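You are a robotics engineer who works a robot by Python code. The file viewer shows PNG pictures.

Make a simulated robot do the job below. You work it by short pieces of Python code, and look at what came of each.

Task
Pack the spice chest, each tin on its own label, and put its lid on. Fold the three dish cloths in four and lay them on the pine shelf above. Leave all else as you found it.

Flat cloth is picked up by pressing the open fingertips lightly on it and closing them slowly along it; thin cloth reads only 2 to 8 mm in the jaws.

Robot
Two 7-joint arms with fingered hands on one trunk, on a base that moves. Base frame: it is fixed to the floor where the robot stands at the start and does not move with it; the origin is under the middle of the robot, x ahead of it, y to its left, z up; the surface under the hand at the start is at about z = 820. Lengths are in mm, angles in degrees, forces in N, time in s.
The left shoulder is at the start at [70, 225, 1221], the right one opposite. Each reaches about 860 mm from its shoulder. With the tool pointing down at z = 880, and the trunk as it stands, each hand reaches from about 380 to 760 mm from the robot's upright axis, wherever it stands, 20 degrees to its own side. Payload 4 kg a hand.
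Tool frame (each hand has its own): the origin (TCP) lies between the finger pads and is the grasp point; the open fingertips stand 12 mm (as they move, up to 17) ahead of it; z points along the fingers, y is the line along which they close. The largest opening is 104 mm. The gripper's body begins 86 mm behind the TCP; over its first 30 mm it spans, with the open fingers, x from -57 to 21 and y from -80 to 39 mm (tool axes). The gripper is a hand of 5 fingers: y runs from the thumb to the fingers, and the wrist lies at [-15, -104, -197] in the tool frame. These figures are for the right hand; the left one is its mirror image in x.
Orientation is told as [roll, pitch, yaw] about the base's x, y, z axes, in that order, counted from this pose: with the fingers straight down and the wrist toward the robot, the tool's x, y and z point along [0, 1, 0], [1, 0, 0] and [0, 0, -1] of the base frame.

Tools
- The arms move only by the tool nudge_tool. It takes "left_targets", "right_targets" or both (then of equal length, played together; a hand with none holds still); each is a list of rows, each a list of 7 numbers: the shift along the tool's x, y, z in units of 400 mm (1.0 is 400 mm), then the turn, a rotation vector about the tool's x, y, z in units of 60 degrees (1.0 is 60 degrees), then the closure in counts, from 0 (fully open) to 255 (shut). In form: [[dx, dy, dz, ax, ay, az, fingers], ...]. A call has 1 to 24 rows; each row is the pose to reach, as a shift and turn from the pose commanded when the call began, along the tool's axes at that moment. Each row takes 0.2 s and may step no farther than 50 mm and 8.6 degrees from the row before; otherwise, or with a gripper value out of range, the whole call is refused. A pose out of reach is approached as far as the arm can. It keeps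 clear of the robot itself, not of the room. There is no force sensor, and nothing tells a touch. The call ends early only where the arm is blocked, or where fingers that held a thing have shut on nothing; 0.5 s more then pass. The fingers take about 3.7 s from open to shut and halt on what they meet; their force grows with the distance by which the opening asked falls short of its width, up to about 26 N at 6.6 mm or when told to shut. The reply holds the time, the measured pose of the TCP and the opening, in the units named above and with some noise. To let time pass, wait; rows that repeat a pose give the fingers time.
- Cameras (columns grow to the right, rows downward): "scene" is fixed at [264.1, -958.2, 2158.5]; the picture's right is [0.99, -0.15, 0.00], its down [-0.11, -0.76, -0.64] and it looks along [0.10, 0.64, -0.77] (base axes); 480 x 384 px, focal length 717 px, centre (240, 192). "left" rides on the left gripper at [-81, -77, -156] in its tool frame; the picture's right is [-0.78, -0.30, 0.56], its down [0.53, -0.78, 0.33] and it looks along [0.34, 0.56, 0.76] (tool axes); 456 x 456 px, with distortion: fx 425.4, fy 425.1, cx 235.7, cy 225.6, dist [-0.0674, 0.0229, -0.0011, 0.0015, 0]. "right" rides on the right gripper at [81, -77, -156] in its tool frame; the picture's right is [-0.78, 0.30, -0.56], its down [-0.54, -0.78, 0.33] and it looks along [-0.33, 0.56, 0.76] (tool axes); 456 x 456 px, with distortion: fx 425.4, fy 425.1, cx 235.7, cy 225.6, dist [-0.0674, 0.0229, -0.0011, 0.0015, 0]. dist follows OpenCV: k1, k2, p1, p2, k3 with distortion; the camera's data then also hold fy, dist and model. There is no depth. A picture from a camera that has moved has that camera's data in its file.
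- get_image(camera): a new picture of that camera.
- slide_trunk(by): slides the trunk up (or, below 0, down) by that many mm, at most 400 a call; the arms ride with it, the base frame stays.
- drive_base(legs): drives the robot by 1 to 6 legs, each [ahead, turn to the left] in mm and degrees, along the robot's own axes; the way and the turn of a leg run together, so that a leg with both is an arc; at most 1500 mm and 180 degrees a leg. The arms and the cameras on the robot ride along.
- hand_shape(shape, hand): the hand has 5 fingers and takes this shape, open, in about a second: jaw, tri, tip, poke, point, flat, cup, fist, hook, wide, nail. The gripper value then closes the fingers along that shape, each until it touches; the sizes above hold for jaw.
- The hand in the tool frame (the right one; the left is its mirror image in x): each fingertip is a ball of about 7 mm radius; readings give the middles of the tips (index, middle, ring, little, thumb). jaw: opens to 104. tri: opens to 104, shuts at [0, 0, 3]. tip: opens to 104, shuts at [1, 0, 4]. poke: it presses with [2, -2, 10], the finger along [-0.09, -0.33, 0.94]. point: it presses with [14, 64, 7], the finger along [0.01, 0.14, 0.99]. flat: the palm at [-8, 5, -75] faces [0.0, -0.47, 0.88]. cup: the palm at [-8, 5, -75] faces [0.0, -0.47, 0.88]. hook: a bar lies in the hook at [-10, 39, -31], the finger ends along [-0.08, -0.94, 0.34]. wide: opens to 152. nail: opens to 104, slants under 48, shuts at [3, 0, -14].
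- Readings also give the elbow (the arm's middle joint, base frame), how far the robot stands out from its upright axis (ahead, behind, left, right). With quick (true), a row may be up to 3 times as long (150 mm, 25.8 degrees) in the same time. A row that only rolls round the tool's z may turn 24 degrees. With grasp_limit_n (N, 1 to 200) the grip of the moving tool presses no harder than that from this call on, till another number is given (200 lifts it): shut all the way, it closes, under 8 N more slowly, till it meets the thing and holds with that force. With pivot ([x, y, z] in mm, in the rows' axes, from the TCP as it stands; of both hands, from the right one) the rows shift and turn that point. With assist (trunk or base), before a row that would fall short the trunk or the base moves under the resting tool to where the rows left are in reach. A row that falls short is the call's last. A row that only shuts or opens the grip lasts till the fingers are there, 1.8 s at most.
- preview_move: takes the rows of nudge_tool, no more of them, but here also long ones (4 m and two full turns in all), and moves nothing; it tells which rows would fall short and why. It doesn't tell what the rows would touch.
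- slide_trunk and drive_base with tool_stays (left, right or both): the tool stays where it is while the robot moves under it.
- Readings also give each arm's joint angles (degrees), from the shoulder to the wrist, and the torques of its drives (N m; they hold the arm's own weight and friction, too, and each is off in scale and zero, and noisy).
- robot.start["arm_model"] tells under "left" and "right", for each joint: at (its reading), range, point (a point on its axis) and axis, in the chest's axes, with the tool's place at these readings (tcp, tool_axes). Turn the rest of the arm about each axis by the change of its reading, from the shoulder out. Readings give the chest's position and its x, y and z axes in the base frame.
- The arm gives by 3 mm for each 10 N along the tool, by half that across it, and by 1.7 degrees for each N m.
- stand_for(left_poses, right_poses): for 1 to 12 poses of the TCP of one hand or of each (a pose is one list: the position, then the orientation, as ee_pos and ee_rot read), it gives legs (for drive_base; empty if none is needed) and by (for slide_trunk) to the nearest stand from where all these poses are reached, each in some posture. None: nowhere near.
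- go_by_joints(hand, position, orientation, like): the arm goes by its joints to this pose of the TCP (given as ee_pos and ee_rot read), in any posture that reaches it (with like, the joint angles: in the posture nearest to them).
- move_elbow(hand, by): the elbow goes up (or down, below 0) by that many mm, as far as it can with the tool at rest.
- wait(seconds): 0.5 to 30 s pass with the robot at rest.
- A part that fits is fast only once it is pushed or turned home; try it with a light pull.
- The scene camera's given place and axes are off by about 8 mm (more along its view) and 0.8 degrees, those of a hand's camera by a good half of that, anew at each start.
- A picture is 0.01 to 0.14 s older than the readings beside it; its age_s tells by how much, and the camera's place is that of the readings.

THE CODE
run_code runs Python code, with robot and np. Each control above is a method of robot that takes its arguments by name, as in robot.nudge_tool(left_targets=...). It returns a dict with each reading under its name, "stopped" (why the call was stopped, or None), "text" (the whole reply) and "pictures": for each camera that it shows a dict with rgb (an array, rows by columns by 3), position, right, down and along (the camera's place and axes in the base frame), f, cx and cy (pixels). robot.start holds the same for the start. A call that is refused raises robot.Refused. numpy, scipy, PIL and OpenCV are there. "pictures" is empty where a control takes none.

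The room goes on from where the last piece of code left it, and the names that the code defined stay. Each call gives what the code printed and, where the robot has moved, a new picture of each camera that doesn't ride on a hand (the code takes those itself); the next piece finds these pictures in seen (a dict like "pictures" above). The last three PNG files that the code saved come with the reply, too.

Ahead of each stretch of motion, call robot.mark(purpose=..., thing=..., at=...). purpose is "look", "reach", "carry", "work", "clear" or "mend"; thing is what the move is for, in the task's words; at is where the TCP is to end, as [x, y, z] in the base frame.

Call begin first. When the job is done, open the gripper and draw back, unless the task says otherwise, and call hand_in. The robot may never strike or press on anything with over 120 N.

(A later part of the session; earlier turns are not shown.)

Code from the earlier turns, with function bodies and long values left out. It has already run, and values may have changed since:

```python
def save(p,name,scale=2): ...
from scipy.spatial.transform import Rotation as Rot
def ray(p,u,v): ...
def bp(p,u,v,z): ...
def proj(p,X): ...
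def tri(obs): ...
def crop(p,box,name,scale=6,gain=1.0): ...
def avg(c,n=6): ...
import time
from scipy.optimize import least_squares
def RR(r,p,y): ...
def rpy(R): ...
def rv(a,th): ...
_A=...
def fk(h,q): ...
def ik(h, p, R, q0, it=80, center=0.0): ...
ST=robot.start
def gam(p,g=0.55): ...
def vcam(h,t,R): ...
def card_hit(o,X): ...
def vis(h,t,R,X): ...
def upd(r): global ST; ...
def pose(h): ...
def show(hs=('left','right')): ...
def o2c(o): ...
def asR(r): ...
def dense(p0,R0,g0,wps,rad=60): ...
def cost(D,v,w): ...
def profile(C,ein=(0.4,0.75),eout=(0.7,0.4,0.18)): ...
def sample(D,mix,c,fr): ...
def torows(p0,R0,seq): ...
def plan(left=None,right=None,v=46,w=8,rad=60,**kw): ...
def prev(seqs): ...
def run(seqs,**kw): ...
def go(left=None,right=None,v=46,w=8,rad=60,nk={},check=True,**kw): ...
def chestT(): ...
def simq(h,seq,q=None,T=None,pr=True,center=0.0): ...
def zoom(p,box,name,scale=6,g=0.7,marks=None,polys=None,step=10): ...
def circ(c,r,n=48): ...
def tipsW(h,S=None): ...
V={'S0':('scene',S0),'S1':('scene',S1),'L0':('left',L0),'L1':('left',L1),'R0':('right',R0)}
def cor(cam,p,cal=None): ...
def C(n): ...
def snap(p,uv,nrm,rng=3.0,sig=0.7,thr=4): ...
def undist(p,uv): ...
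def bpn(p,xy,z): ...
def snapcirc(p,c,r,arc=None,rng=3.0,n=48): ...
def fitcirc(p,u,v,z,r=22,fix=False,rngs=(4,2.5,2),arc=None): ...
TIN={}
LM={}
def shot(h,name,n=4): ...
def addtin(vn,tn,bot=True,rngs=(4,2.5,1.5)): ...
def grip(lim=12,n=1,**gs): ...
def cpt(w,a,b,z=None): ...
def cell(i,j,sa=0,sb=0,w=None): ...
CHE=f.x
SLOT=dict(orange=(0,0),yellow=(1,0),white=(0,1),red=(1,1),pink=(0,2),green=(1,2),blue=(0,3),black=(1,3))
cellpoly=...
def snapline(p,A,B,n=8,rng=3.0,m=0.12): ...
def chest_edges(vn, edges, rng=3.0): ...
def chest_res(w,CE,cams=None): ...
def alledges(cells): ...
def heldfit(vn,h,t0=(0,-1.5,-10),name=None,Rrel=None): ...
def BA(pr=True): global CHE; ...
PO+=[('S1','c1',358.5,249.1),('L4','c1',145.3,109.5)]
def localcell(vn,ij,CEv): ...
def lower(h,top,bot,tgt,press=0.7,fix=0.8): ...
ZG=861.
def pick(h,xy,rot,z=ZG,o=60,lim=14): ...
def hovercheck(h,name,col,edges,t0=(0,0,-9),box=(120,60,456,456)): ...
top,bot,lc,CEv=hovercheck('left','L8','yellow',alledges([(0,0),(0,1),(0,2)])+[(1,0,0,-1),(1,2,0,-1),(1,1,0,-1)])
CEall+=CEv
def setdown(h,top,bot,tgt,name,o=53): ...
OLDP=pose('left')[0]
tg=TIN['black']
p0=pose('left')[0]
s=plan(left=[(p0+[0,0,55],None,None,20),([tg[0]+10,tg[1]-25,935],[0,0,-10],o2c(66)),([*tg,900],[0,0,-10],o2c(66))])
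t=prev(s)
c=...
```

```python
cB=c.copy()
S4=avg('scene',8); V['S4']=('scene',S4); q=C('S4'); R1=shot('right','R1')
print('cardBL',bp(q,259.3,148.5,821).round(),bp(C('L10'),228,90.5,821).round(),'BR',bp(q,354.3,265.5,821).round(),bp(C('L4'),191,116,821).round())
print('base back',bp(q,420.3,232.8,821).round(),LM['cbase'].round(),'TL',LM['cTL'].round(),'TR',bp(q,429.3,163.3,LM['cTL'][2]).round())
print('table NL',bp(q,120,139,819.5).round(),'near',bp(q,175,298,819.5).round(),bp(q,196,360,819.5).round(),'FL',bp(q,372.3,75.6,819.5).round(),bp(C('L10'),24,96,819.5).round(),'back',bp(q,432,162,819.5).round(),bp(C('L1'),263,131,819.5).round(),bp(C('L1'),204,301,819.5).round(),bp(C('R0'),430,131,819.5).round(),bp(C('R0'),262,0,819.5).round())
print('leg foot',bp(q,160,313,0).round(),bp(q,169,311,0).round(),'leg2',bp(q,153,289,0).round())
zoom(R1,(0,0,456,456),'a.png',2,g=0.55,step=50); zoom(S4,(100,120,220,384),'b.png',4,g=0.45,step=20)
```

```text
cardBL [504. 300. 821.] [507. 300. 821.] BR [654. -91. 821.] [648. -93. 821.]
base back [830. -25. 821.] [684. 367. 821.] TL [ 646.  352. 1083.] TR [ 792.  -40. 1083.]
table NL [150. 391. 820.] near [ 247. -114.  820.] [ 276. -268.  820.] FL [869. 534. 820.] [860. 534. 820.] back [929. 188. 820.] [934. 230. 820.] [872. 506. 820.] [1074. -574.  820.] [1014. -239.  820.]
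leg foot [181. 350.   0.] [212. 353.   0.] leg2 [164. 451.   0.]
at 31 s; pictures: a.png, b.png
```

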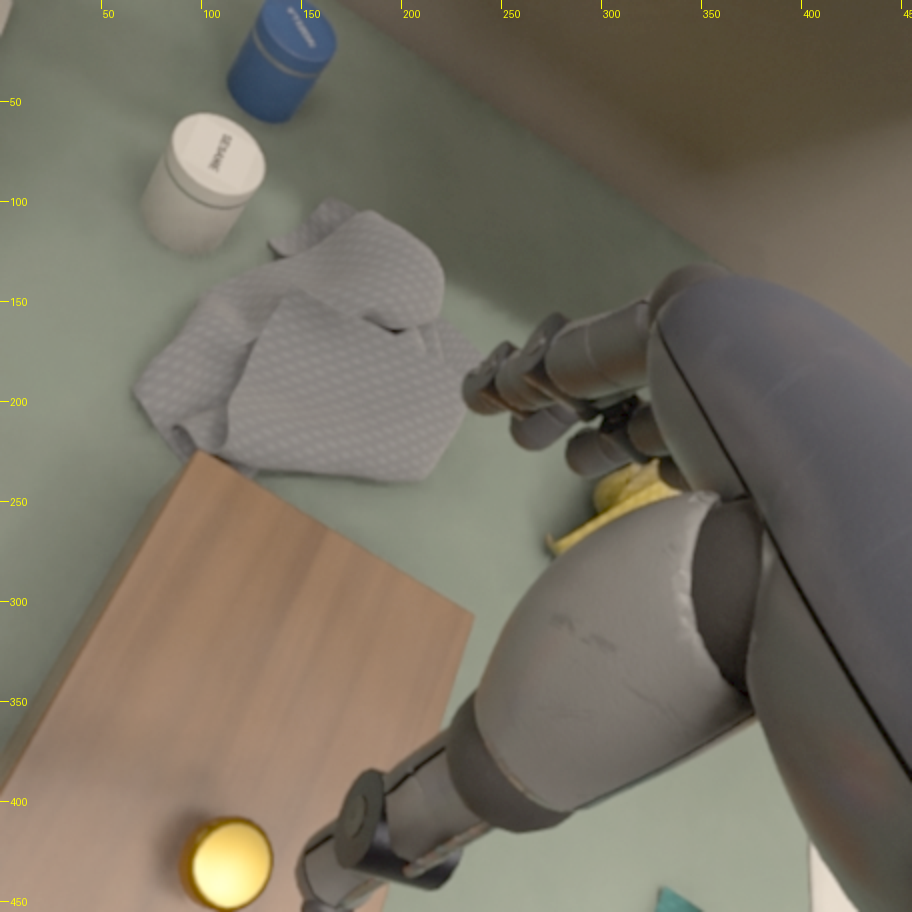

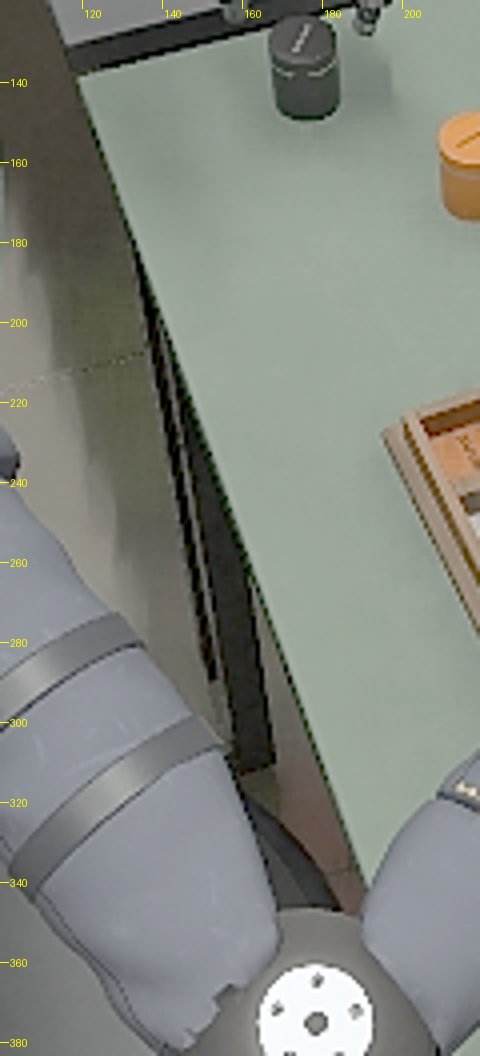

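```python
pick('left',cB[:2],[0,0,-10])
tg=cell(*SLOT['black'])
Lw=[([300,338,945],None,None,30),([400,60,952],[0,0,-28]),([tg[0]-4,tg[1]+12,945],[0,0,-30],None,30),([tg[0],tg[1],903],[0,0,-30])]
Rw=[([570,-330,1150],[0,-15,15]),([570,-340,1210],[0,-24,25])]
s=plan(left=Lw,right=Rw); t=prev(s); print(t); o=simq('left',s['left'][::2]); o=simq('right',s['right'][::3])
c_=vcam('right',np.array(Rw[-1][0]),RR(*Rw[-1][1])); print(c_['position'],proj(c_,[[770,-100,1100],[960,-80,1100],[850,-500,1100],[1040,-480,1100],[783,-154,870],[904,118,870]]))
```

```text
left gripped 36.1 [295.8, 349.2, 861.2]
right hand would fall short: row 15, 16 (row 15: joint 7 at its end (1 is at the shoulder); short by 5.0 mm and 1.0 degrees; another posture of the arm reaches the last pose; with assist the robot looks for a place from which the rows are in reach)
[297. 347. 879.] [  0.   0. -10.] q [-53.  51.  16. 131.  31. -41.  20.] elb [ -83.  484. 1163.] wr [ 196.  379. 1076.] 0.0
[307. 320. 944.] [  0.   0. -11.] q [-53.  55.  22. 142.  35. -52.  25.] elb [ -67.  498. 1174.] wr [ 207.  354. 1142.] 0.0
[336. 237. 948.] [  0.   0. -16.] q [-22.  57. -10. 144.  25. -65.  34.] elb [  21.  500. 1123.] wr [ 240.  281. 1145.] 0.0
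[366. 154. 950.] [  0.   0. -22.] q [  1.  42. -30. 140.  20. -80.  30.] elb [  91.  437. 1048.] wr [ 275.  207. 1147.] 0.0
[396.  71. 951.] [  0.   0. -27.] q [ 13.  27. -42. 132.  15. -87.  27.] elb [ 154.  364. 1012.] wr [ 309.  132. 1148.] 0.0
[426. -12. 949.] [  0.   0. -29.] q [ 21.  14. -49. 120.  10. -88.  27.] elb [ 200.  289. 1003.] wr [ 341.   52. 1146.] 0.0
[455. -95. 946.] [  0.   0. -30.] q [ 28.   1. -53. 104.   7. -86.  28.] elb [ 234.  217. 1013.] wr [ 372.  -30. 1143.] 0.0
[ 464. -121.  911.] [  0.   0. -30.] q [ 27.  -2. -55.  95.   4. -79.  29.] elb [ 231.  199. 1013.] wr [ 382.  -56. 1108.] 0.0
[ 570. -265. 1038.] [ 0. -1.  1.] q [  55.   57.  -58.  109. -134.   72. -132.] elb [ 237. -491. 1197.] wr [ 464. -282. 1234.] 0.0
[ 570. -287. 1076.] [ 0. -5.  5.] q [  56.   63.  -55.  112. -129.   66. -138.] elb [ 213. -511. 1217.] wr [ 450. -315. 1262.] 0.0
[ 570. -310. 1116.] [  0. -11.  11.] q [  56.   69.  -52.  113. -122.   58. -147.] elb [ 186. -528. 1238.] wr [ 436. -352. 1291.] 0.0
[ 570. -330. 1157.] [  0. -16.  16.] q [  57.   75.  -49.  112. -112.   51. -158.] elb [ 161. -540. 1257.] wr [ 425. -388. 1318.] 0.0
[ 570. -337. 1194.] [  0. -22.  22.] q [  58.   79.  -46.  110. -100.   45. -171.] elb [ 145. -545. 1270.] wr [ 419. -416. 1339.] 0.0
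[ 570. -340. 1210.] [  0. -24.  25.] q [ 133.   80. -129.  110.  -90.   30. -172.] elb [ 130. -547. 1340.] wr [ 414. -421. 1347.] 2.1
[ 414.19180969 -322.61891416 1320.61557615] [[ 79.54404638  97.41445672]
 [163.07674676  83.03016205]
 [362.22479929 345.30240779]
 [366.72064403 268.55399112]
 [ 34.64421876 261.73822932]
 [-15.87357959 109.05457491]]
at 34 s; pictures: scene
```

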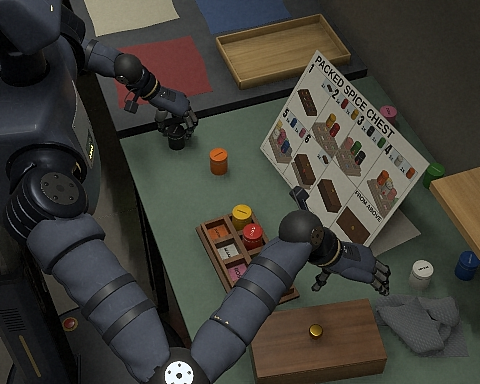

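```python
c0,A0=chestT(); q0=np.array(ST['right_joint angles'])
tR,eR=np.array([560,-340,1220.]),[0,-24,28]
for seed in [[55,70,-45,105,80,-55,20],[40,50,-20,105,50,-70,20],[70,60,-60,105,50,-50,20]]:
    q1,ep,er,pts=ik('right',tR-c0,RR(*eR),seed); print(q1.round(),ep)
    for s_ in np.linspace(0,1,9):
        tt,R,pts,_=fk('right',q0+(q1-q0)*s_); print('  ',(tt+c0).round(),rpy(R).round(),(pts[3]+c0).round(),'cam',(tt+c0+R@[81,-77,-156]).round())
```

```text
[ 54.  80. -39. 109.  92. -45.  -3.] 9.844982466951312e-06
   [ 570. -262. 1033.] [-0.  0. -0.] [ 240. -487. 1194.] cam [ 493. -181. 1189.]
   [ 543. -176. 1076.] [37. 13. -5.] [ 228. -498. 1203.] cam [ 505. -202. 1262.]
   [ 538. -130. 1173.] [76. 32. -2.] [ 216. -508. 1212.] cam [ 531. -261. 1313.]
   [ 563. -148. 1282.] [128.  49.  21.] [ 203. -517. 1221.] cam [ 554. -336. 1319.]
   [ 606. -218. 1352.] [-168.   44.   59.] [ 190. -525. 1231.] cam [ 555. -390. 1284.]
   [ 644. -304. 1360.] [-123.   20.   75.] [ 177. -532. 1241.] cam [ 529. -401. 1241.]
   [ 654. -365. 1315.] [-88.  -8.  71.] [ 163. -538. 1251.] cam [ 483. -377. 1229.]
   [ 625. -375. 1254.] [-47. -26.  53.] [ 149. -543. 1262.] cam [ 436. -344. 1263.]
   [ 560. -340. 1220.] [  0. -24.  28.] [ 135. -548. 1272.] cam [ 404. -331. 1331.]
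[ 33.  64.  -6. 109.  81. -63.  -4.] 8.388347647593766e-07
   [ 570. -262. 1033.] [-0.  0. -0.] [ 240. -487. 1194.] cam [ 493. -181. 1189.]
   [ 554. -161. 1091.] [41. 10. -4.] [ 231. -492. 1192.] cam [ 505. -198. 1273.]
   [ 555. -118. 1209.] [83. 26. -0.] [ 222. -496. 1189.] cam [ 528. -263. 1332.]
   [ 579. -154. 1331.] [135.  38.  20.] [ 213. -501. 1188.] cam [ 549. -343. 1338.]
   [ 618. -247. 1400.] [-169.   32.   49.] [ 203. -505. 1187.] cam [ 554. -397. 1298.]
   [ 652. -345. 1392.] [-126.   10.   63.] [ 194. -509. 1186.] cam [ 534. -402. 1252.]
   [ 660. -399. 1329.] [-88. -14.  61.] [ 184. -513. 1187.] cam [ 494. -371. 1237.]
   [ 631. -391. 1257.] [-44. -28.  45.] [ 174. -517. 1188.] cam [ 446. -339. 1269.]
   [ 560. -340. 1220.] [ -0. -24.  28.] [ 165. -521. 1189.] cam [ 404. -331. 1331.]
[ 68.  82. -55. 109.  94. -42.  -3.] 4.099427027014985e-05
   [ 570. -262. 1033.] [-0.  0. -0.] [ 240. -487. 1194.] cam [ 493. -181. 1189.]
   [ 542. -177. 1074.] [36. 13. -5.] [ 230. -499. 1208.] cam [ 505. -199. 1261.]
   [ 534. -129. 1168.] [73. 33. -2.] [ 219. -509. 1221.] cam [ 532. -255. 1313.]
   [ 558. -141. 1275.] [125.  51.  20.] [ 207. -518. 1234.] cam [ 556. -327. 1320.]
   [ 603. -204. 1346.] [-168.   47.   61.] [ 193. -527. 1246.] cam [ 558. -381. 1287.]
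   [ 643. -289. 1357.] [-123.   22.   78.] [ 179. -534. 1258.] cam [ 530. -396. 1245.]
   [ 654. -352. 1315.] [-88.  -6.  74.] [ 164. -540. 1268.] cam [ 482. -374. 1231.]
   [ 625. -369. 1255.] [-47. -25.  54.] [ 148. -545. 1279.] cam [ 435. -343. 1264.]
   [ 560. -340. 1220.] [  0. -24.  28.] [ 131. -549. 1288.] cam [ 404. -331. 1331.]
at 34 s; pictures: none, as the robot has not moved
```

```python
robot.mark(purpose='reach',thing='white tin (sesame)',at=tR.tolist())
try:
    r=upd(robot.go_by_joints(hand='right',position=tR.tolist(),orientation=eR,like=[54,80,-39,109,92,-45,-3]))
except robot.Refused as e: print('refused',e)
show()
R2=shot('right','R2'); zoom(R2,(0,0,456,456),'b.png',2,g=0.55,step=50)
robot.mark(purpose='carry',thing='black tin (mustard)',at=[tg[0],tg[1],872])
go(left=Lw); show(['left'])
top,bot,lc,CEv=hovercheck('left','L11','black',alledges([(0,3)])+[(1,3,0,-1),(1,3,1,-1),(0,2,0,1),(0,2,1,-1),(1,2,0,-1)],t0=(0,0,-12))
```

```text
left [295.9, 349.2, 861.2] [0.0, 0.0, -9.8] open 34.7 q [-52, 50, 13, 128, 30, -38, 19] elb [-83.0, 480.0, 1157.0]
right [560.4, -340.3, 1219.7] [-0.1, -24.0, 28.1] open 103.6 q [55, 80, -41, 109, 92, -45, -3] elb [135.0, -548.0, 1275.0]
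base [0.0, 0.8, 0.0] chest [0.2, 0.1, 1301.2] t 39.5
left [466.1, -123.5, 902.1] [-0.1, 0.3, -29.9] open 34.7 q [28, -2, -56, 93, 5, -77, 30] elb [233.0, 200.0, 1015.0]
base [0.0, 0.8, 0.0] chest [0.3, -0.2, 1301.4] t 43.3
top [ 465.5 -124.1  914.7] bot [ 463.6 -124.   861.1] tilt [0.2 1.9] tool top [ -0.9  -0.3 -12.6] bot [-1.5 -1.7 41. ] n [45, 24] med 0.25
cell model [ 465.2 -123.2  851.3] local [ 532.5 -104.9  851.3] foot off [-68.9 -19. ]
at 43 s; pictures: scene, b.png, a.png
```

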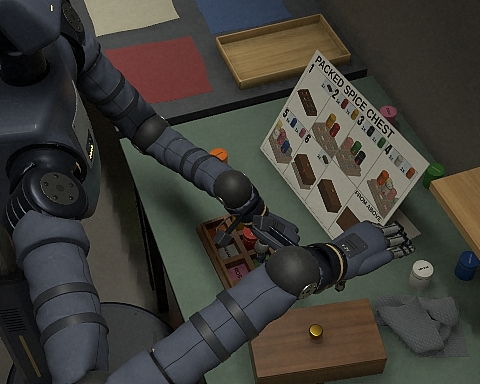

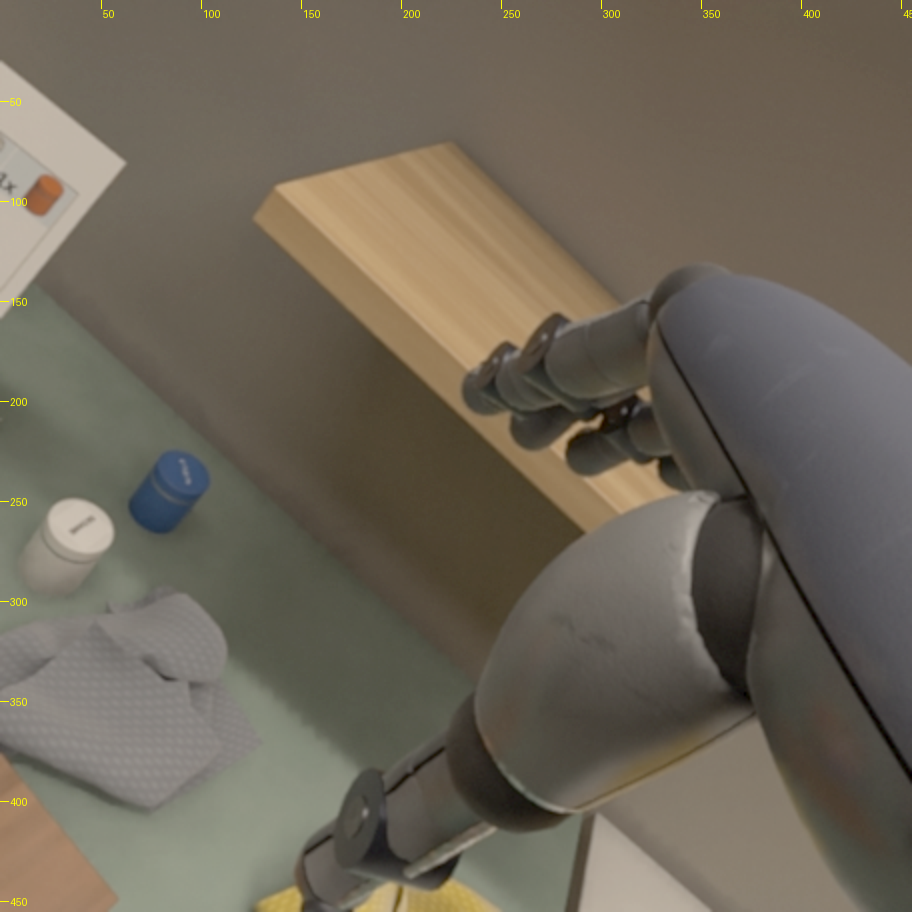

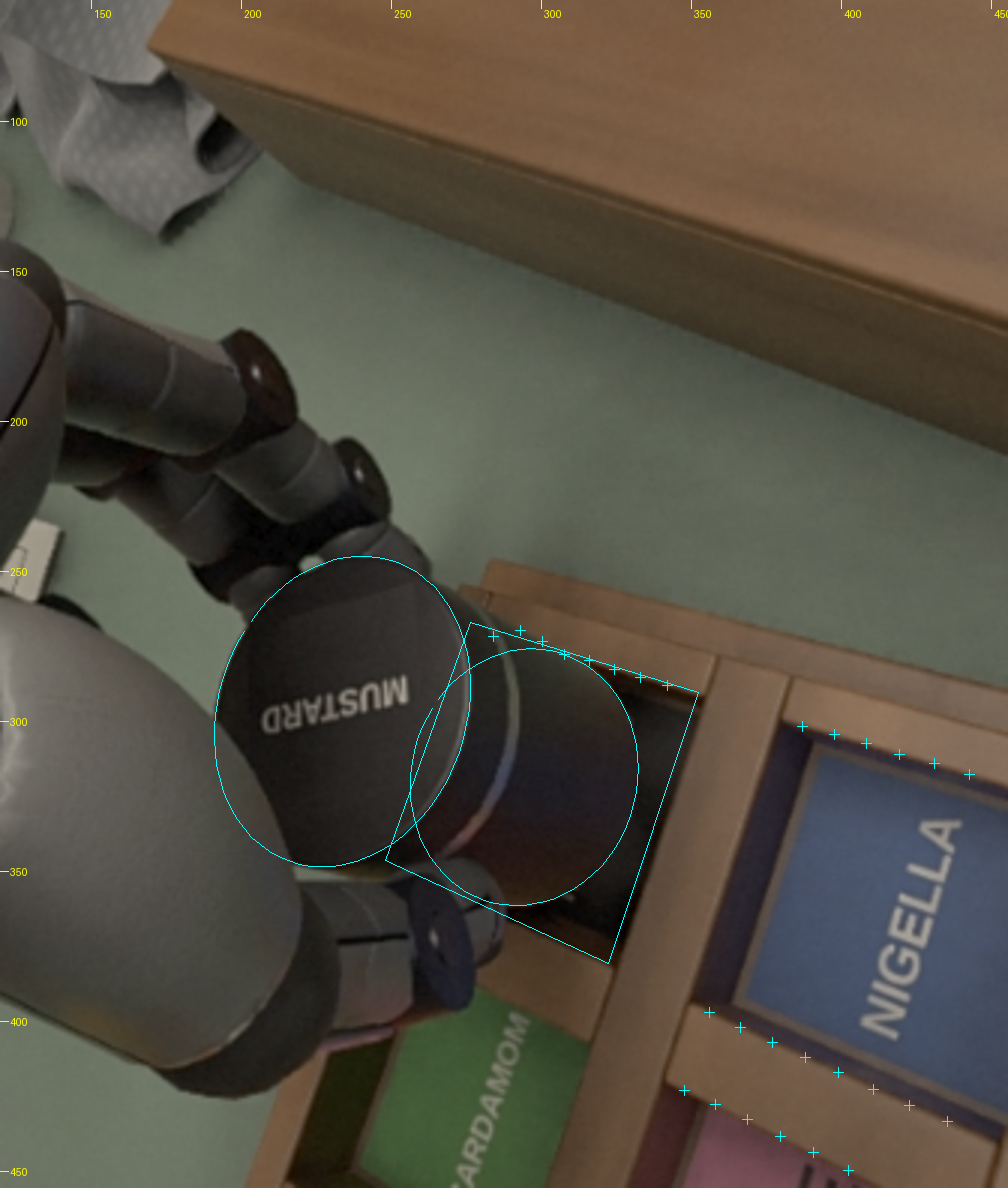

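```python
def localcell(vn,ij,CEv):
    f=least_squares(lambda w:np.r_[chest_res(np.r_[w,CHE[3:]],CEv),(w-CHE[:3])/[4,4,0.15]],CHE[:3],loss='cauchy',f_scale=0.7); return cell(*ij,0,0,np.r_[f.x,CHE[3:]])
CEv=chest_edges('L11',alledges([(0,3)])+[(1,3,0,-1),(1,3,1,-1),(0,2,0,1),(0,2,1,-1),(1,2,0,-1)],rng=6.5)
lc=localcell('L11',SLOT['black'],CEv); top,bot,pl,e=heldfit('L11','left',t0=(0,0,-12)); print(lc,cell(1,3))
zoom(V['L11'][1],(170,220,420,420),'a.png',5,g=0.42,polys=[cellpoly(C('L11'),1,3)],marks=np.vstack([x[5] for x in CEv]+[e]),step=50)
```

```text
top [ 465.5 -124.1  914.7] bot [ 463.6 -124.   861.1] tilt [0.2 1.9] tool top [ -0.9  -0.3 -12.6] bot [-1.5 -1.7 41. ] n [45, 24] med 0.25
[ 463.40808535 -123.26559996  851.33053063] [ 465.15599906 -123.15623282  851.33053063]
at 43 s; pictures: a.png
```

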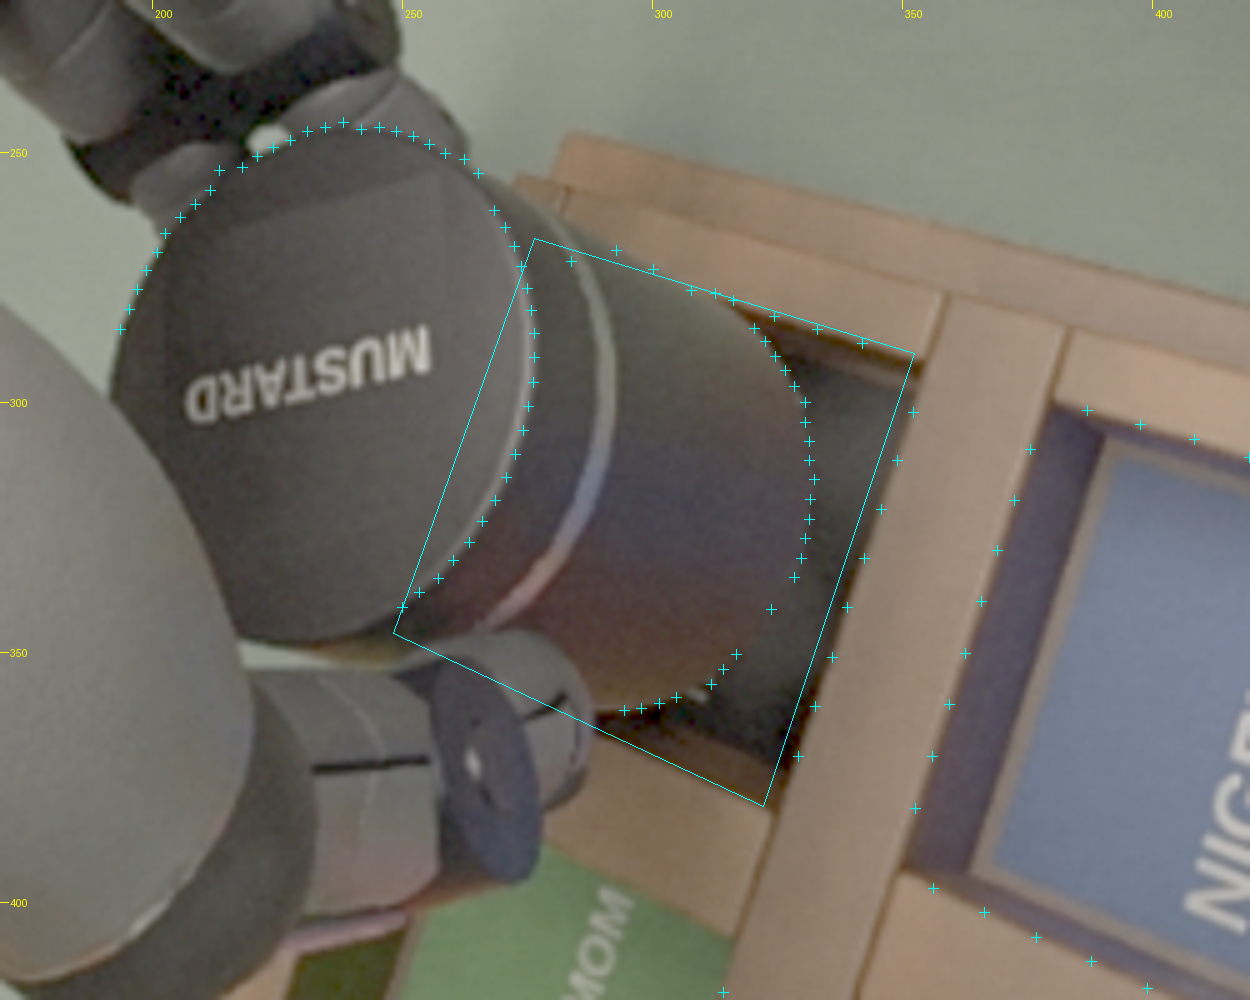

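```python
CEall+=CEv; OLDP=pose('left')[0]
setdown('left',top,bot,[463.9,-123.3],'L12')
q=C('R2'); sc=C('S4')
zoom(S4,(400,150,480,270),'a.png',8,step=10); zoom(R2,(0,20,330,330),'b.png',4,g=0.5,step=20)
print('shelf FL top',tri([(q,138,92.3),(sc,431,181.2)]),'bottom',tri([(q,126,108),(sc,429,188)]),'cardTR',tri([(q,62.5,80.5),(sc,429.3,163.3)]))
```

```text
top [ 465.3 -123.1  882.3] bot [ 464.4 -123.7  828.7] tilt [-0.6  1. ] tool top [ -0.5   0.1 -12.5] bot [-1.8 -1.4 41.1] n [45, 16] med 0.28
shelf FL top (array([ 738.58205198, -155.96715752, 1169.00305209]), [0.7005687408826066, 0.7005687408827364]) bottom (array([ 739.59177281, -154.46140929, 1148.13449514]), [0.8430243975667296, 0.8430243975665405]) cardTR (array([ 793.25904188,  -37.96089149, 1080.20723688]), [0.04885267410487259, 0.04885267410483289])
at 46 s; pictures: scene, a.png, b.png
```

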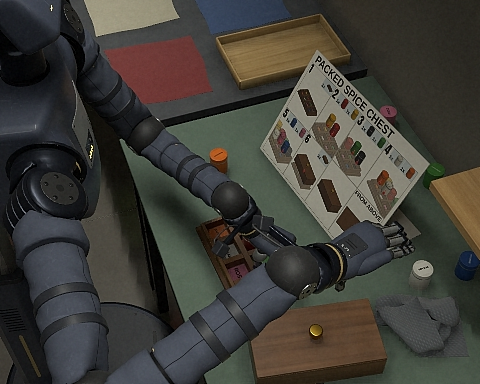

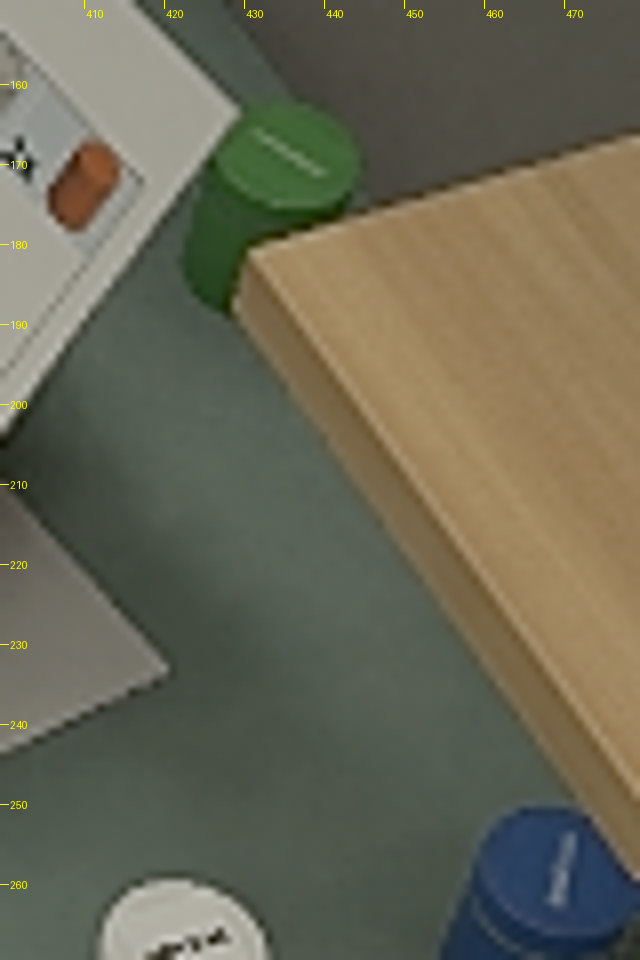

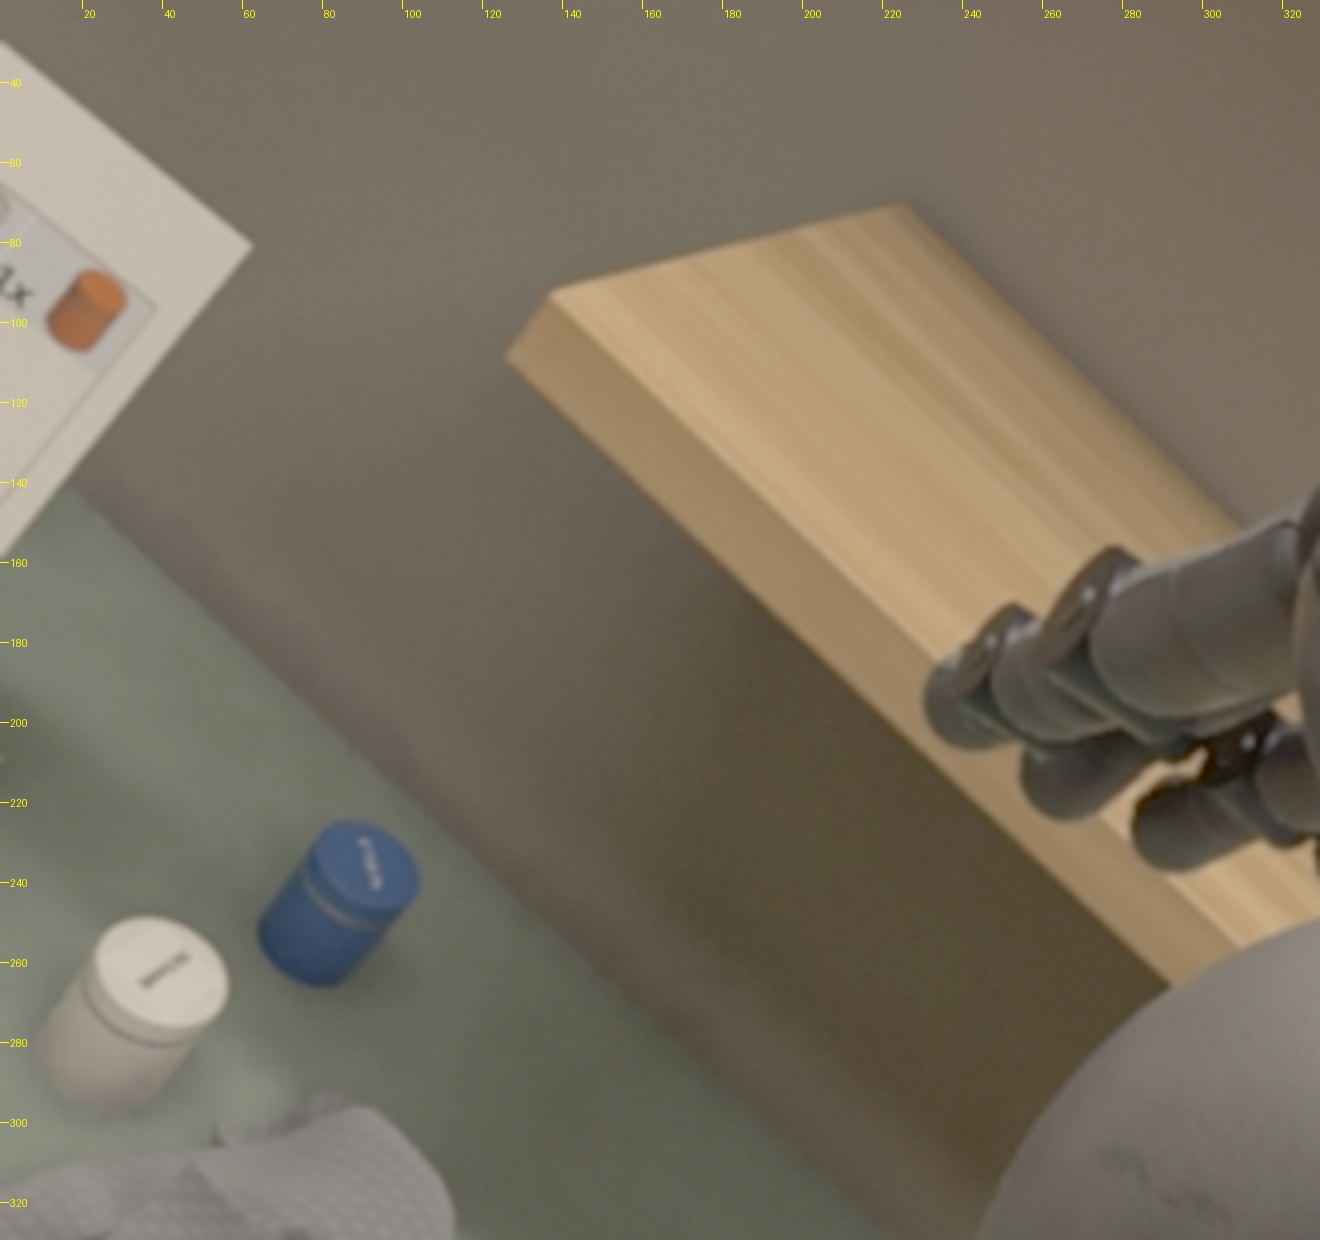

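```python
addtin('R1','white'); addtin('R2','white'); addtin('R2','blue'); addtin('R1','blue'); addtin('L10','orange')
PO+=[('R2','shFL',137.3,92.0),('S4','shFL',430.8,181.0),('R2','shFLb',125.8,108.3),('S4','shFLb',428.6,187.8),('R2','cTR',62.6,80.8),('S4','cTR',429.5,163.3)]
BA()
NW=np.array([0.982,0.188,0]); NW/=np.linalg.norm(NW); TW=np.array([-NW[1],NW[0],0])
q=C('R2'); zs=LM['shFL'][2]
for nm,X in [('FL',LM['shFL']),('BL',bp(q,225.3,70,zs)),('back',bp(q,310,151,zs)),('front',bp(q,310,257,zs)),('tab',bp(q,17,140.5,819.5)),('tab',bp(q,212,322,819.5)),('TR',LM['cTR']),('TL',LM['cTL']),('nb',bp(q,298,405,819.5))]:
    print(nm,X.round(),round(X@NW),round(X@TW))
for k,v in TIN.items(): print(k,round(v@NW[:2]),round(v@TW[:2]))
```

```text
R1 white [ 781.4 -153.3  872.9] 48 0.1 d [-1.3  0.6]
R2 white [ 777.7 -153.6  872.9] 48 0.1 d [-5.   0.4]
R2 blue [ 884.1 -145.8  872.9] 47 0.2 d [-7.7 -0.4]
R1 blue [ 888.2 -144.8  872.9] 33 0.25 d [-3.7  0.6]
L10 orange [393.  246.1 872.9] 46 0.07 d [ 1.8 -1.9]
scene [-2.21  0.73  1.96  0.29  0.09  0.23] +- [3.48 3.36 2.68 0.12 0.12 0.07]
left [-2.44  0.36  2.26 -0.28 -0.37  0.11] +- [0.73 0.89 1.09 0.12 0.11 0.1 ]
right [ 5.69  3.88  0.76 -0.03  0.35 -0.15] +- [1.54 1.21 1.38 0.18 0.21 0.19]
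{'zt': 820.5, 'h': 53.2, 'r': 21.8, 'rb': 22.1, 'fl': 9.5} [1.3 0.4 0.1 0.2]
chest [413.4 -43.1  14.4  59.9  47.4 851.3] [0.7 0.7 0.1 0.2 0.2 1.2]
{'black': [294.9, 349.7], 'blue': [889.6, -145.5], 'green': [903.0, 118.0], 'orange': [391.6, 247.5], 'pink': [847.5, 333.0], 'red': [619.9, 410.6], 'white': [781.9, -154.1], 'yellow': [361.2, 149.5]}
bad [('S0', 1.5)]
FL [ 736. -157. 1171.] 694 -293
BL [1008. -103. 1171.] 971 -291
back [1046. -274. 1171.] 976 -466
front [ 775. -372. 1171.] 691 -511
tab [954. 106. 820.] 957 -75
tab [1041. -376.  820.] 952 -565
TR [ 790.  -42. 1084.] 768 -190
TL [ 646.  353. 1083.] 701 225
nb [1071. -604.  820.] 939 -795
black 355 288
blue 846 -310
green 909 -54
orange 431 169
pink 895 168
red 686 287
white 739 -298
yellow 383 79
red_in 426 -89
at 46 s; pictures: none, as the robot has not moved
```

```python
def NT(X): X=np.atleast_2d(X); return np.c_[X@NW,X@TW,X[:,2]]
def W_(n_,t_,z): return NW*n_+TW*t_+[0,0,z]
def handsph(h,o=66):
    a=o/2+7; S=[]
    for x in (8,-9): S+=[(x,a,4,7),(x,a+8,-14,9),(x,a*0.5+37,-40,10),(x,50,-60,10),(x,42,-82,14)]
    S+=[(-27,38,-82,13),(-26,35,-42,10),(-44,28,-85,13),(-42,22,-52,9),(0,-a,3,8),(3,-a-9,-20,11),(5,-55,-55,15),(5,-50,-100,20),(-17,10,-105,32),(-40,0,-110,20),(-15,-30,-135,40),(-15,-70,-165,42),(-15,-104,-197,40),(81,-77,-156,22),(55,-90,-175,20)]
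    S=np.array(S,float)
    if h=='left': S[:,0]*=-1
    return S
cA=np.array([505,300,821.]);cB_=np.array([651,-92,821.]);cT=LM['cTL']; ce=(cB_-cA); cL=np.linalg.norm(ce); ce/=cL; cn=np.array([-ce[1],ce[0],0])
tri2=np.array([[0,820],[(cT-cA)@cn,1084],[192,820]])
def d_card(X):
    u=(X-cA)@ce; P2=np.c_[(X-cA)@cn,X[:,2]]; d=np.full(len(X),1e9); ins=np.ones(len(X),bool)
    for i in range(3):
        a,b=tri2[i],tri2[(i+1)%3]; t=np.clip((P2-a)@(b-a)/((b-a)@(b-a)),0,1); d=np.minimum(d,np.linalg.norm(P2-a-t[:,None]*(b-a),axis=1)); ins&=((b-a)[0]*(P2-a)[:,1]-(b-a)[1]*(P2-a)[:,0])<0
    du=np.maximum(np.maximum(-u,u-cL),0); return np.where(ins&(du==0),-d,np.hypot(np.where(ins,0,d),du))
def d_box(Y,lo,hi): 
    q=np.maximum(np.array(lo)-Y,Y-np.array(hi)); return np.linalg.norm(np.maximum(q,0),axis=1)+np.minimum(q.max(1),0)
def d_cyl(X,c,r,z1): 
    a=np.linalg.norm(X[:,:2]-c,axis=1)-r; b=X[:,2]-z1; return np.hypot(np.maximum(a,0),np.maximum(b,0))+np.minimum(np.maximum(a,b),0)
LEFT_TINS=['green','white','orange','blue','pink']
def dists(X,skip=()):
    Y=NT(X); D={'card':d_card(X),'wall':970-Y[:,0],'shelf':d_box(Y,[690,-800,1147],[980,-290,1172]),'table':d_box(Y,[221,-770,700],[955,1300,822]),
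       'rag':d_box(X,[690,-350,800],[860,-185,872]),'lid':d_box(X,[385,-365,800],[655,-205,890]),'knob':d_cyl(X,[520,-285],15,920),'chest':d_box(np.c_[(X[:,:2]-CHE[:2])@[[.969,-.249],[.249,.969]],X[:,2]],[-70,-130,800],[70,130,884]),
       'tray':d_box(Y,[570,440,800],[930,680,880])}
    for t in LEFT_TINS: D[t]=d_cyl(X,TIN[t],22,874)
    return {k:v for k,v in D.items() if k not in skip}
def bodysph(h,p,R,W,o=66,held=False):
    S=handsph(h,o); X=p+S[:,:3]@R.T; r=S[:,3]
    t=np.linspace(0,1,9)[:,None]; X=np.vstack([X,W[3]+(W[5]-W[3])*t,W[1]+(W[3]-W[1])*t]); r=np.r_[r,np.linspace(46,37,9),np.full(9,52)]
    return X,r
def clear(h,p,R,W,skip=(),o=66):
    X,r=bodysph(h,p,R,W,o); return {k:float((v-r).min()) for k,v in dists(X,skip).items()}
def minc(d): k=min(d,key=d.get); return k,round(d[k])
def standT(x,y,th,z): return np.array([x,y,z],float),Rot.from_euler('z',th,degrees=True).as_matrix()
def postures(h,p,R,T,n=9):
    c,A=T; pc,Rc=A.T@(p-c),A.T@R; out=[]; sg=1 if h=='left' else -1
    for q3 in np.linspace(40,-110,n):
        q,ep,er,pts=ik(h,pc,Rc,[55-0.5*q3,50,q3,60,30-q3*0.8,-70,-10],it=40)
        if ep<1 and er<1: out.append((q,pts@A.T+c))
    return out
def Rtilt(yaw,ty,tx): return Rot.from_euler('z',yaw,degrees=True).as_matrix()@RR(tx,ty,0)
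t0=time.time(); res=[]
pG=np.r_[TIN['green'],861]
for T_ in [(225,0,0,1301),(225,0,0,1241),(225,0,-12,1301)]:
  for yaw in (-20,-40,-60,-80):
    for pit in (0,-10):
      for rol in (0,10,20):
        R=Rtilt(yaw,pit,rol); best=None
        if np.linalg.norm(pG+R@[15,-104,-197]-(standT(*T_)[0]+standT(*T_)[1]@[70,225,0]))>635: continue
        for q,W in postures('left',pG,R,standT(*T_),5):
            d=clear('left',pG,R,W,skip=('green','table')); m=min(d.values())
            if best is None or m>best[0]: best=(round(m),T_,(yaw,pit,rol),round(d['card']),round(d['wall']),q.round().tolist(),W[3].round().tolist())
        if best: res.append(best)
res.sort(key=lambda a:-a[0])
for x in res[:25]: print(x)
print(time.time()-t0)
```

```text
(20, (225, 0, -12, 1301), (-80, 0, 10), 32, 20, [68.0, 40.0, -98.0, 58.0, 124.0, -36.0, -77.0], [622.0, 347.0, 1200.0])
(13, (225, 0, -12, 1301), (-80, -10, 10), 13, 19, [61.0, 42.0, -87.0, 56.0, 135.0, -38.0, -92.0], [604.0, 359.0, 1175.0])
(10, (225, 0, 0, 1301), (-80, 0, 10), 10, 20, [68.0, 17.0, -94.0, 36.0, 124.0, -45.0, -84.0], [593.0, 302.0, 1180.0])
(7, (225, 0, -12, 1301), (-80, 0, 20), 7, 31, [69.0, 44.0, -102.0, 68.0, 113.0, -22.0, -70.0], [613.0, 367.0, 1208.0])
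(5, (225, 0, 0, 1301), (-60, 0, 10), 5, 12, [72.0, 22.0, -105.0, 52.0, 109.0, -27.0, -45.0], [591.0, 331.0, 1200.0])
(5, (225, 0, 0, 1241), (-60, 0, 10), 5, 12, [80.0, 26.0, -109.0, 62.0, 106.0, -29.0, -36.0], [595.0, 352.0, 1184.0])
(5, (225, 0, -12, 1301), (-60, 0, 10), 5, 12, [76.0, 41.0, -113.0, 69.0, 103.0, -18.0, -32.0], [628.0, 353.0, 1231.0])
(3, (225, 0, 0, 1301), (-80, 0, 20), 3, 31, [68.0, 24.0, -96.0, 52.0, 115.0, -31.0, -78.0], [581.0, 340.0, 1182.0])
(2, (225, 0, 0, 1241), (-80, 0, 10), 2, 20, [75.0, 23.0, -97.0, 49.0, 121.0, -45.0, -75.0], [596.0, 334.0, 1158.0])
(2, (225, 0, -12, 1301), (-40, -10, 0), 2, 6, [71.0, 46.0, -109.0, 73.0, 69.0, -9.0, 19.0], [609.0, 377.0, 1215.0])
(2, (225, 0, -12, 1301), (-60, -10, 0), 14, 2, [62.0, 44.0, -91.0, 60.0, 131.0, -28.0, -66.0], [603.0, 368.0, 1183.0])
(1, (225, 0, -12, 1301), (-80, 0, 0), 9, 1, [59.0, 32.0, -70.0, 43.0, 108.0, -58.0, -75.0], [619.0, 311.0, 1158.0])
(1, (225, 0, -12, 1301), (-80, -10, 0), 17, 1, [63.0, 35.0, -88.0, 40.0, 140.0, -53.0, -92.0], [622.0, 321.0, 1173.0])
(0, (225, 0, 0, 1241), (-40, -10, 0), 0, 6, [82.0, 29.0, -116.0, 68.0, 97.0, -13.0, -3.0], [587.0, 372.0, 1192.0])
(0, (225, 0, 0, 1241), (-80, 0, 0), 0, 1, [74.0, 13.0, -95.0, 27.0, 129.0, -61.0, -81.0], [608.0, 279.0, 1151.0])
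(-1, (225, 0, 0, 1301), (-40, -10, 0), -1, 6, [71.0, 27.0, -108.0, 59.0, 104.0, -12.0, -18.0], [581.0, 356.0, 1198.0])
(-1, (225, 0, -12, 1301), (-60, -10, 10), -1, 17, [65.0, 46.0, -99.0, 70.0, 113.0, -14.0, -50.0], [601.0, 381.0, 1197.0])
(-2, (225, 0, -12, 1301), (-80, -10, 20), -2, 30, [57.0, 46.0, -85.0, 66.0, 128.0, -25.0, -91.0], [588.0, 382.0, 1172.0])
(-3, (225, 0, 0, 1301), (-20, 0, 0), 15, -3, [83.0, 17.0, -129.0, 61.0, 69.0, -19.0, 52.0], [610.0, 309.0, 1250.0])
(-3, (225, 0, 0, 1301), (-60, 0, 0), 14, -3, [69.0, 17.0, -97.0, 38.0, 123.0, -41.0, -59.0], [594.0, 304.0, 1185.0])
(-3, (225, 0, 0, 1241), (-20, 0, 0), 15, -3, [91.0, 21.0, -129.0, 69.0, 71.0, -24.0, 51.0], [609.0, 328.0, 1233.0])
(-3, (225, 0, 0, 1241), (-60, 0, 0), 6, -3, [77.0, 23.0, -101.0, 50.0, 120.0, -41.0, -49.0], [597.0, 335.0, 1165.0])
(-3, (225, 0, 0, 1241), (-80, 0, 20), -3, 31, [76.0, 28.0, -100.0, 62.0, 112.0, -32.0, -69.0], [585.0, 363.0, 1164.0])
(-3, (225, 0, -12, 1301), (-20, 0, 0), 15, -3, [82.0, 39.0, -123.0, 76.0, 48.0, -25.0, 67.0], [638.0, 340.0, 1252.0])
(-3, (225, 0, -12, 1301), (-60, 0, 0), 33, -3, [71.0, 40.0, -102.0, 59.0, 122.0, -31.0, -50.0], [625.0, 346.0, 1208.0])
1.4923629760742188
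at 46 s; pictures: none, as the robot has not moved
```

```python
from scipy.optimize import minimize
def optgrasp(h,pT,q0,st0,skip,maxtilt=16,fixst=False,wt=0.4,ylim=(-250,50),thlim=(-25,25),zlim=(1221,1440),nmax=240,o=62):
    rg=_A[h][5]
    def ev(x):
        c,A=standT(x[7]*5,x[8]*5,x[9],x[10]*5); t,R,pts,_=fk(h,x[:7]); return c+A@t,A@R,pts@A.T+c
    def cons(x):
        p,R,W=ev(x); X,r=bodysph(h,p,R,W,o); D=dists(X,skip)
        return np.r_[np.concatenate([(D[k]-r) for k in ('card','wall','shelf')])-x[11],[ (D[k]-r).min()-min(x[11],15) for k in D if k not in ('card','wall','shelf')],
           maxtilt-tilt(R),nmax-(x[7]*5*NW[0]+x[8]*5*NW[1])-abs(x[9]-10.8)*1.2,625-np.linalg.norm(W[5]-W[1])]
    def tilt(R): return np.degrees(np.arccos(np.clip(-R[2,2],-1,1)))
    b=[(a+8,c-8) for a,c in rg]; b[3]=(25,138)
    b+=[(v,v+1e-6) for v in (st0[0]/5,st0[1]/5,st0[2],st0[3]/5)] if fixst else [(0,60),(ylim[0]/5,ylim[1]/5),thlim,(zlim[0]/5,zlim[1]/5)]
    x0=np.r_[q0,st0[0]/5,st0[1]/5,st0[2],st0[3]/5,0]
    s=minimize(lambda x:-x[11]+wt*tilt(ev(x)[1]),x0,method='SLSQP',bounds=b+[(-50,60)],constraints=[dict(type='eq',fun=lambda x:ev(x)[0]-pT),dict(type='ineq',fun=cons)],options=dict(maxiter=120))
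    p,R,W=ev(s.x); d=clear(h,p,R,W,skip,o)
    print(h,'ok' if np.linalg.norm(p-pT)<1 else 'BAD','stand',(s.x[7:11]*[5,5,1,5]).round(),'rot',rpy(R).round(),'tilt',round(tilt(R)),'q',s.x[:7].round(),'elb',W[3].round(),{k:round(v) for k,v in d.items() if v<60})
    return s.x,R
t0=time.time()
for q0_ in ([68,40,-98,58,124,-36,-77],[82,39,-123,76,48,-25,67]):
    optgrasp('left',pG,q0_,(225,0,-10,1301),('green','table'))
    optgrasp('left',pG,q0_,(225,0,0,1301),('green','table'),fixst=True)
for q0_ in ([50,40,-60,58,110,-50,-77],[82,10,-123,66,48,-25,67]):
    optgrasp('right',pG,q0_,(225,0,10,1261),('green','table'))
    optgrasp('right',pG,q0_,(225,0,0,1301),('green','table'),fixst=True)
optgrasp('left',pG,[60,10,-20,50,-30,-60,60],(260,-350,10,1261),('green','table'),ylim=(-400,0))
print(time.time()-t0)
```

```text
left ok stand [ 206.   20.  -15. 1281.] rot [ 15.   4. -94.] tilt 16 q [ 71.  41. -98.  57. 123. -41. -88.] elb [ 624.  347. 1193.] {'card': 33, 'wall': 33}
left ok stand [ 225.    0.    0. 1301.] rot [ 15.   4. -94.] tilt 16 q [  76.   12. -123.   34.  156.  -44. -107.] elb [ 609.  280. 1214.] {'card': 33, 'wall': 33}
left ok stand [ 214.    9.  -12. 1291.] rot [  2.  -3. -28.] tilt 4 q [  83.   39. -124.   75.   45.  -19.   63.] elb [ 629.  348. 1246.] {'card': 4, 'wall': 4}
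left ok stand [ 225.    0.    0. 1301.] rot [  2.  -3. -28.] tilt 4 q [  85.   18. -135.   62.   63.  -11.   55.] elb [ 611.  311. 1257.] {'card': 4, 'wall': 4}
right ok stand [ 244.  -87.   25. 1221.] rot [ -9.  -3. 109.] tilt 9 q [ 64.  16. -60.  42.  93. -63. -77.] elb [ 700. -204. 1090.] {'card': 18, 'wall': 18, 'shelf': 18}
right ok stand [ 225.    0.    0. 1301.] rot [ 1. -7. 29.] tilt 8 q [  76.  -15. -139.   33.   84.  -15.   50.] elb [ 597. -127. 1211.] {'card': -38, 'wall': 0}
right ok stand [  47.   50.   25. 1232.] rot [  2. -13.  13.] tilt 13 q [  83.   17. -139.   33.   80.  -16.   65.] elb [ 526.  -66. 1178.] {'card': -37, 'wall': 5}
right ok stand [ 225.    0.    0. 1301.] rot [ 1. -7. 29.] tilt 8 q [  76.  -15. -139.   33.   84.  -15.   50.] elb [ 597. -127. 1211.] {'card': -38, 'wall': 0}
left ok stand [ 267. -400.  -25. 1440.] rot [ 2.  2. 24.] tilt 3 q [ 10.  57. -35.  35.  65. -17.  27.] elb [ 584.    0. 1257.] {'card': -13, 'wall': -7}
6.705291032791138
at 46 s; pictures: none, as the robot has not moved
```

```python
TB=standT(222,-15,-10,1301)
x,Rg=optgrasp('left',pG,[71,41,-98,57,123,-41,-88],(222,-15,-10,1301),('green','table'),fixst=True)
def seqfrom(p0,R0,g0,wps,v=46,w=8,rad=60):
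    D,mix=dense(np.array(p0,float),asR(R0),g0,wps,rad); c=cost(D,v,w); return sample(D,mix,c,profile(c[-1]))
def simc(h,seq,q=None,T=None,skip=(),step=1,o=66):
    out=simq(h,seq,q,T,pr=False)
    for (p,R,g),(q_,W,ep,er) in list(zip(seq,out))[::-1][::step][::-1]:
        d=clear(h,p,R,W,skip,o); print(p.round(),rpy(R).round(),'q',q_.round(),'elb',W[3].round(),round(ep),{k:round(v) for k,v in d.items() if v<50})
    return out
eG=[15,2,-94]
back=[([900,120,910],eG),([870,200,1000],[15,0,-90]),([800,300,1130],[10,0,-80]),([700,380,1180],[5,-5,-65])]
sq=seqfrom(pG,eG,0,back); o=simc('left',sq,x[:7],TB,skip=('green','table'))
```

```text
left BAD stand [ 222.  -15.  -10. 1301.] rot [ 16.   4. -94.] tilt 16 q [ 70.  39. -96.  53. 125. -47. -96.] elb [ 611.  342. 1208.] {'card': 46, 'wall': 21}
[902. 119. 878.] [ 15.   2. -94.] q [ 69.  38. -96.  54. 126. -45. -94.] elb [ 614.  334. 1204.] 0 {'card': 39, 'wall': 31}
[899. 124. 909.] [ 15.   2. -94.] q [ 73.  41. -97.  60. 124. -45. -90.] elb [ 610.  351. 1223.] 0 {'card': 49, 'wall': 33}
[889. 148. 942.] [ 15.   1. -93.] q [ 76.  48. -97.  67. 124. -46. -87.] elb [ 596.  382. 1243.] 0 {'wall': 39}
[879. 175. 973.] [ 15.   1. -91.] q [ 79.  54. -97.  73. 123. -48. -84.] elb [ 578.  409. 1260.] 0 {'wall': 43}
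[ 866.  202. 1003.] [ 15.   0. -89.] q [ 83.  59. -98.  78. 123. -50. -82.] elb [ 558.  433. 1275.] 0 {'wall': 49}
[ 851.  226. 1034.] [ 14.  -0. -87.] q [ 86.  65. -98.  82. 122. -53. -78.] elb [ 536.  453. 1289.] 0 {}
[ 835.  250. 1065.] [ 12.  -0. -85.] q [ 90.  70. -97.  86. 121. -56. -74.] elb [ 513.  470. 1299.] 0 {}
[ 818.  274. 1096.] [ 11.  -0. -83.] q [ 94.  74. -97.  89. 121. -61. -71.] elb [ 490.  484. 1306.] 0 {}
[ 797.  299. 1123.] [ 10.  -1. -79.] q [ 97.  80. -95.  92. 120. -65. -67.] elb [ 463.  497. 1309.] 0 {}
[ 770.  324. 1144.] [  9.  -2. -76.] q [100.  86. -94.  95. 120. -68. -63.] elb [ 430.  510. 1307.] 0 {}
[ 739.  348. 1160.] [  7.  -3. -71.] q [102.  92. -93.  98. 121. -71. -60.] elb [ 393.  519. 1301.] 0 {}
[ 718.  366. 1171.] [  6.  -4. -68.] q [103.  97. -91. 100. 121. -73. -58.] elb [ 368.  523. 1296.] 0 {}
[ 706.  376. 1177.] [  5.  -5. -66.] q [104.  99. -90. 101. 121. -75. -56.] elb [ 354.  524. 1293.] 0 {}
[ 700.  380. 1180.] [  5.  -5. -65.] q [104. 101. -90. 101. 122. -76. -56.] elb [ 348.  525. 1291.] 0 {}
at 46 s; pictures: none, as the robot has not moved
```

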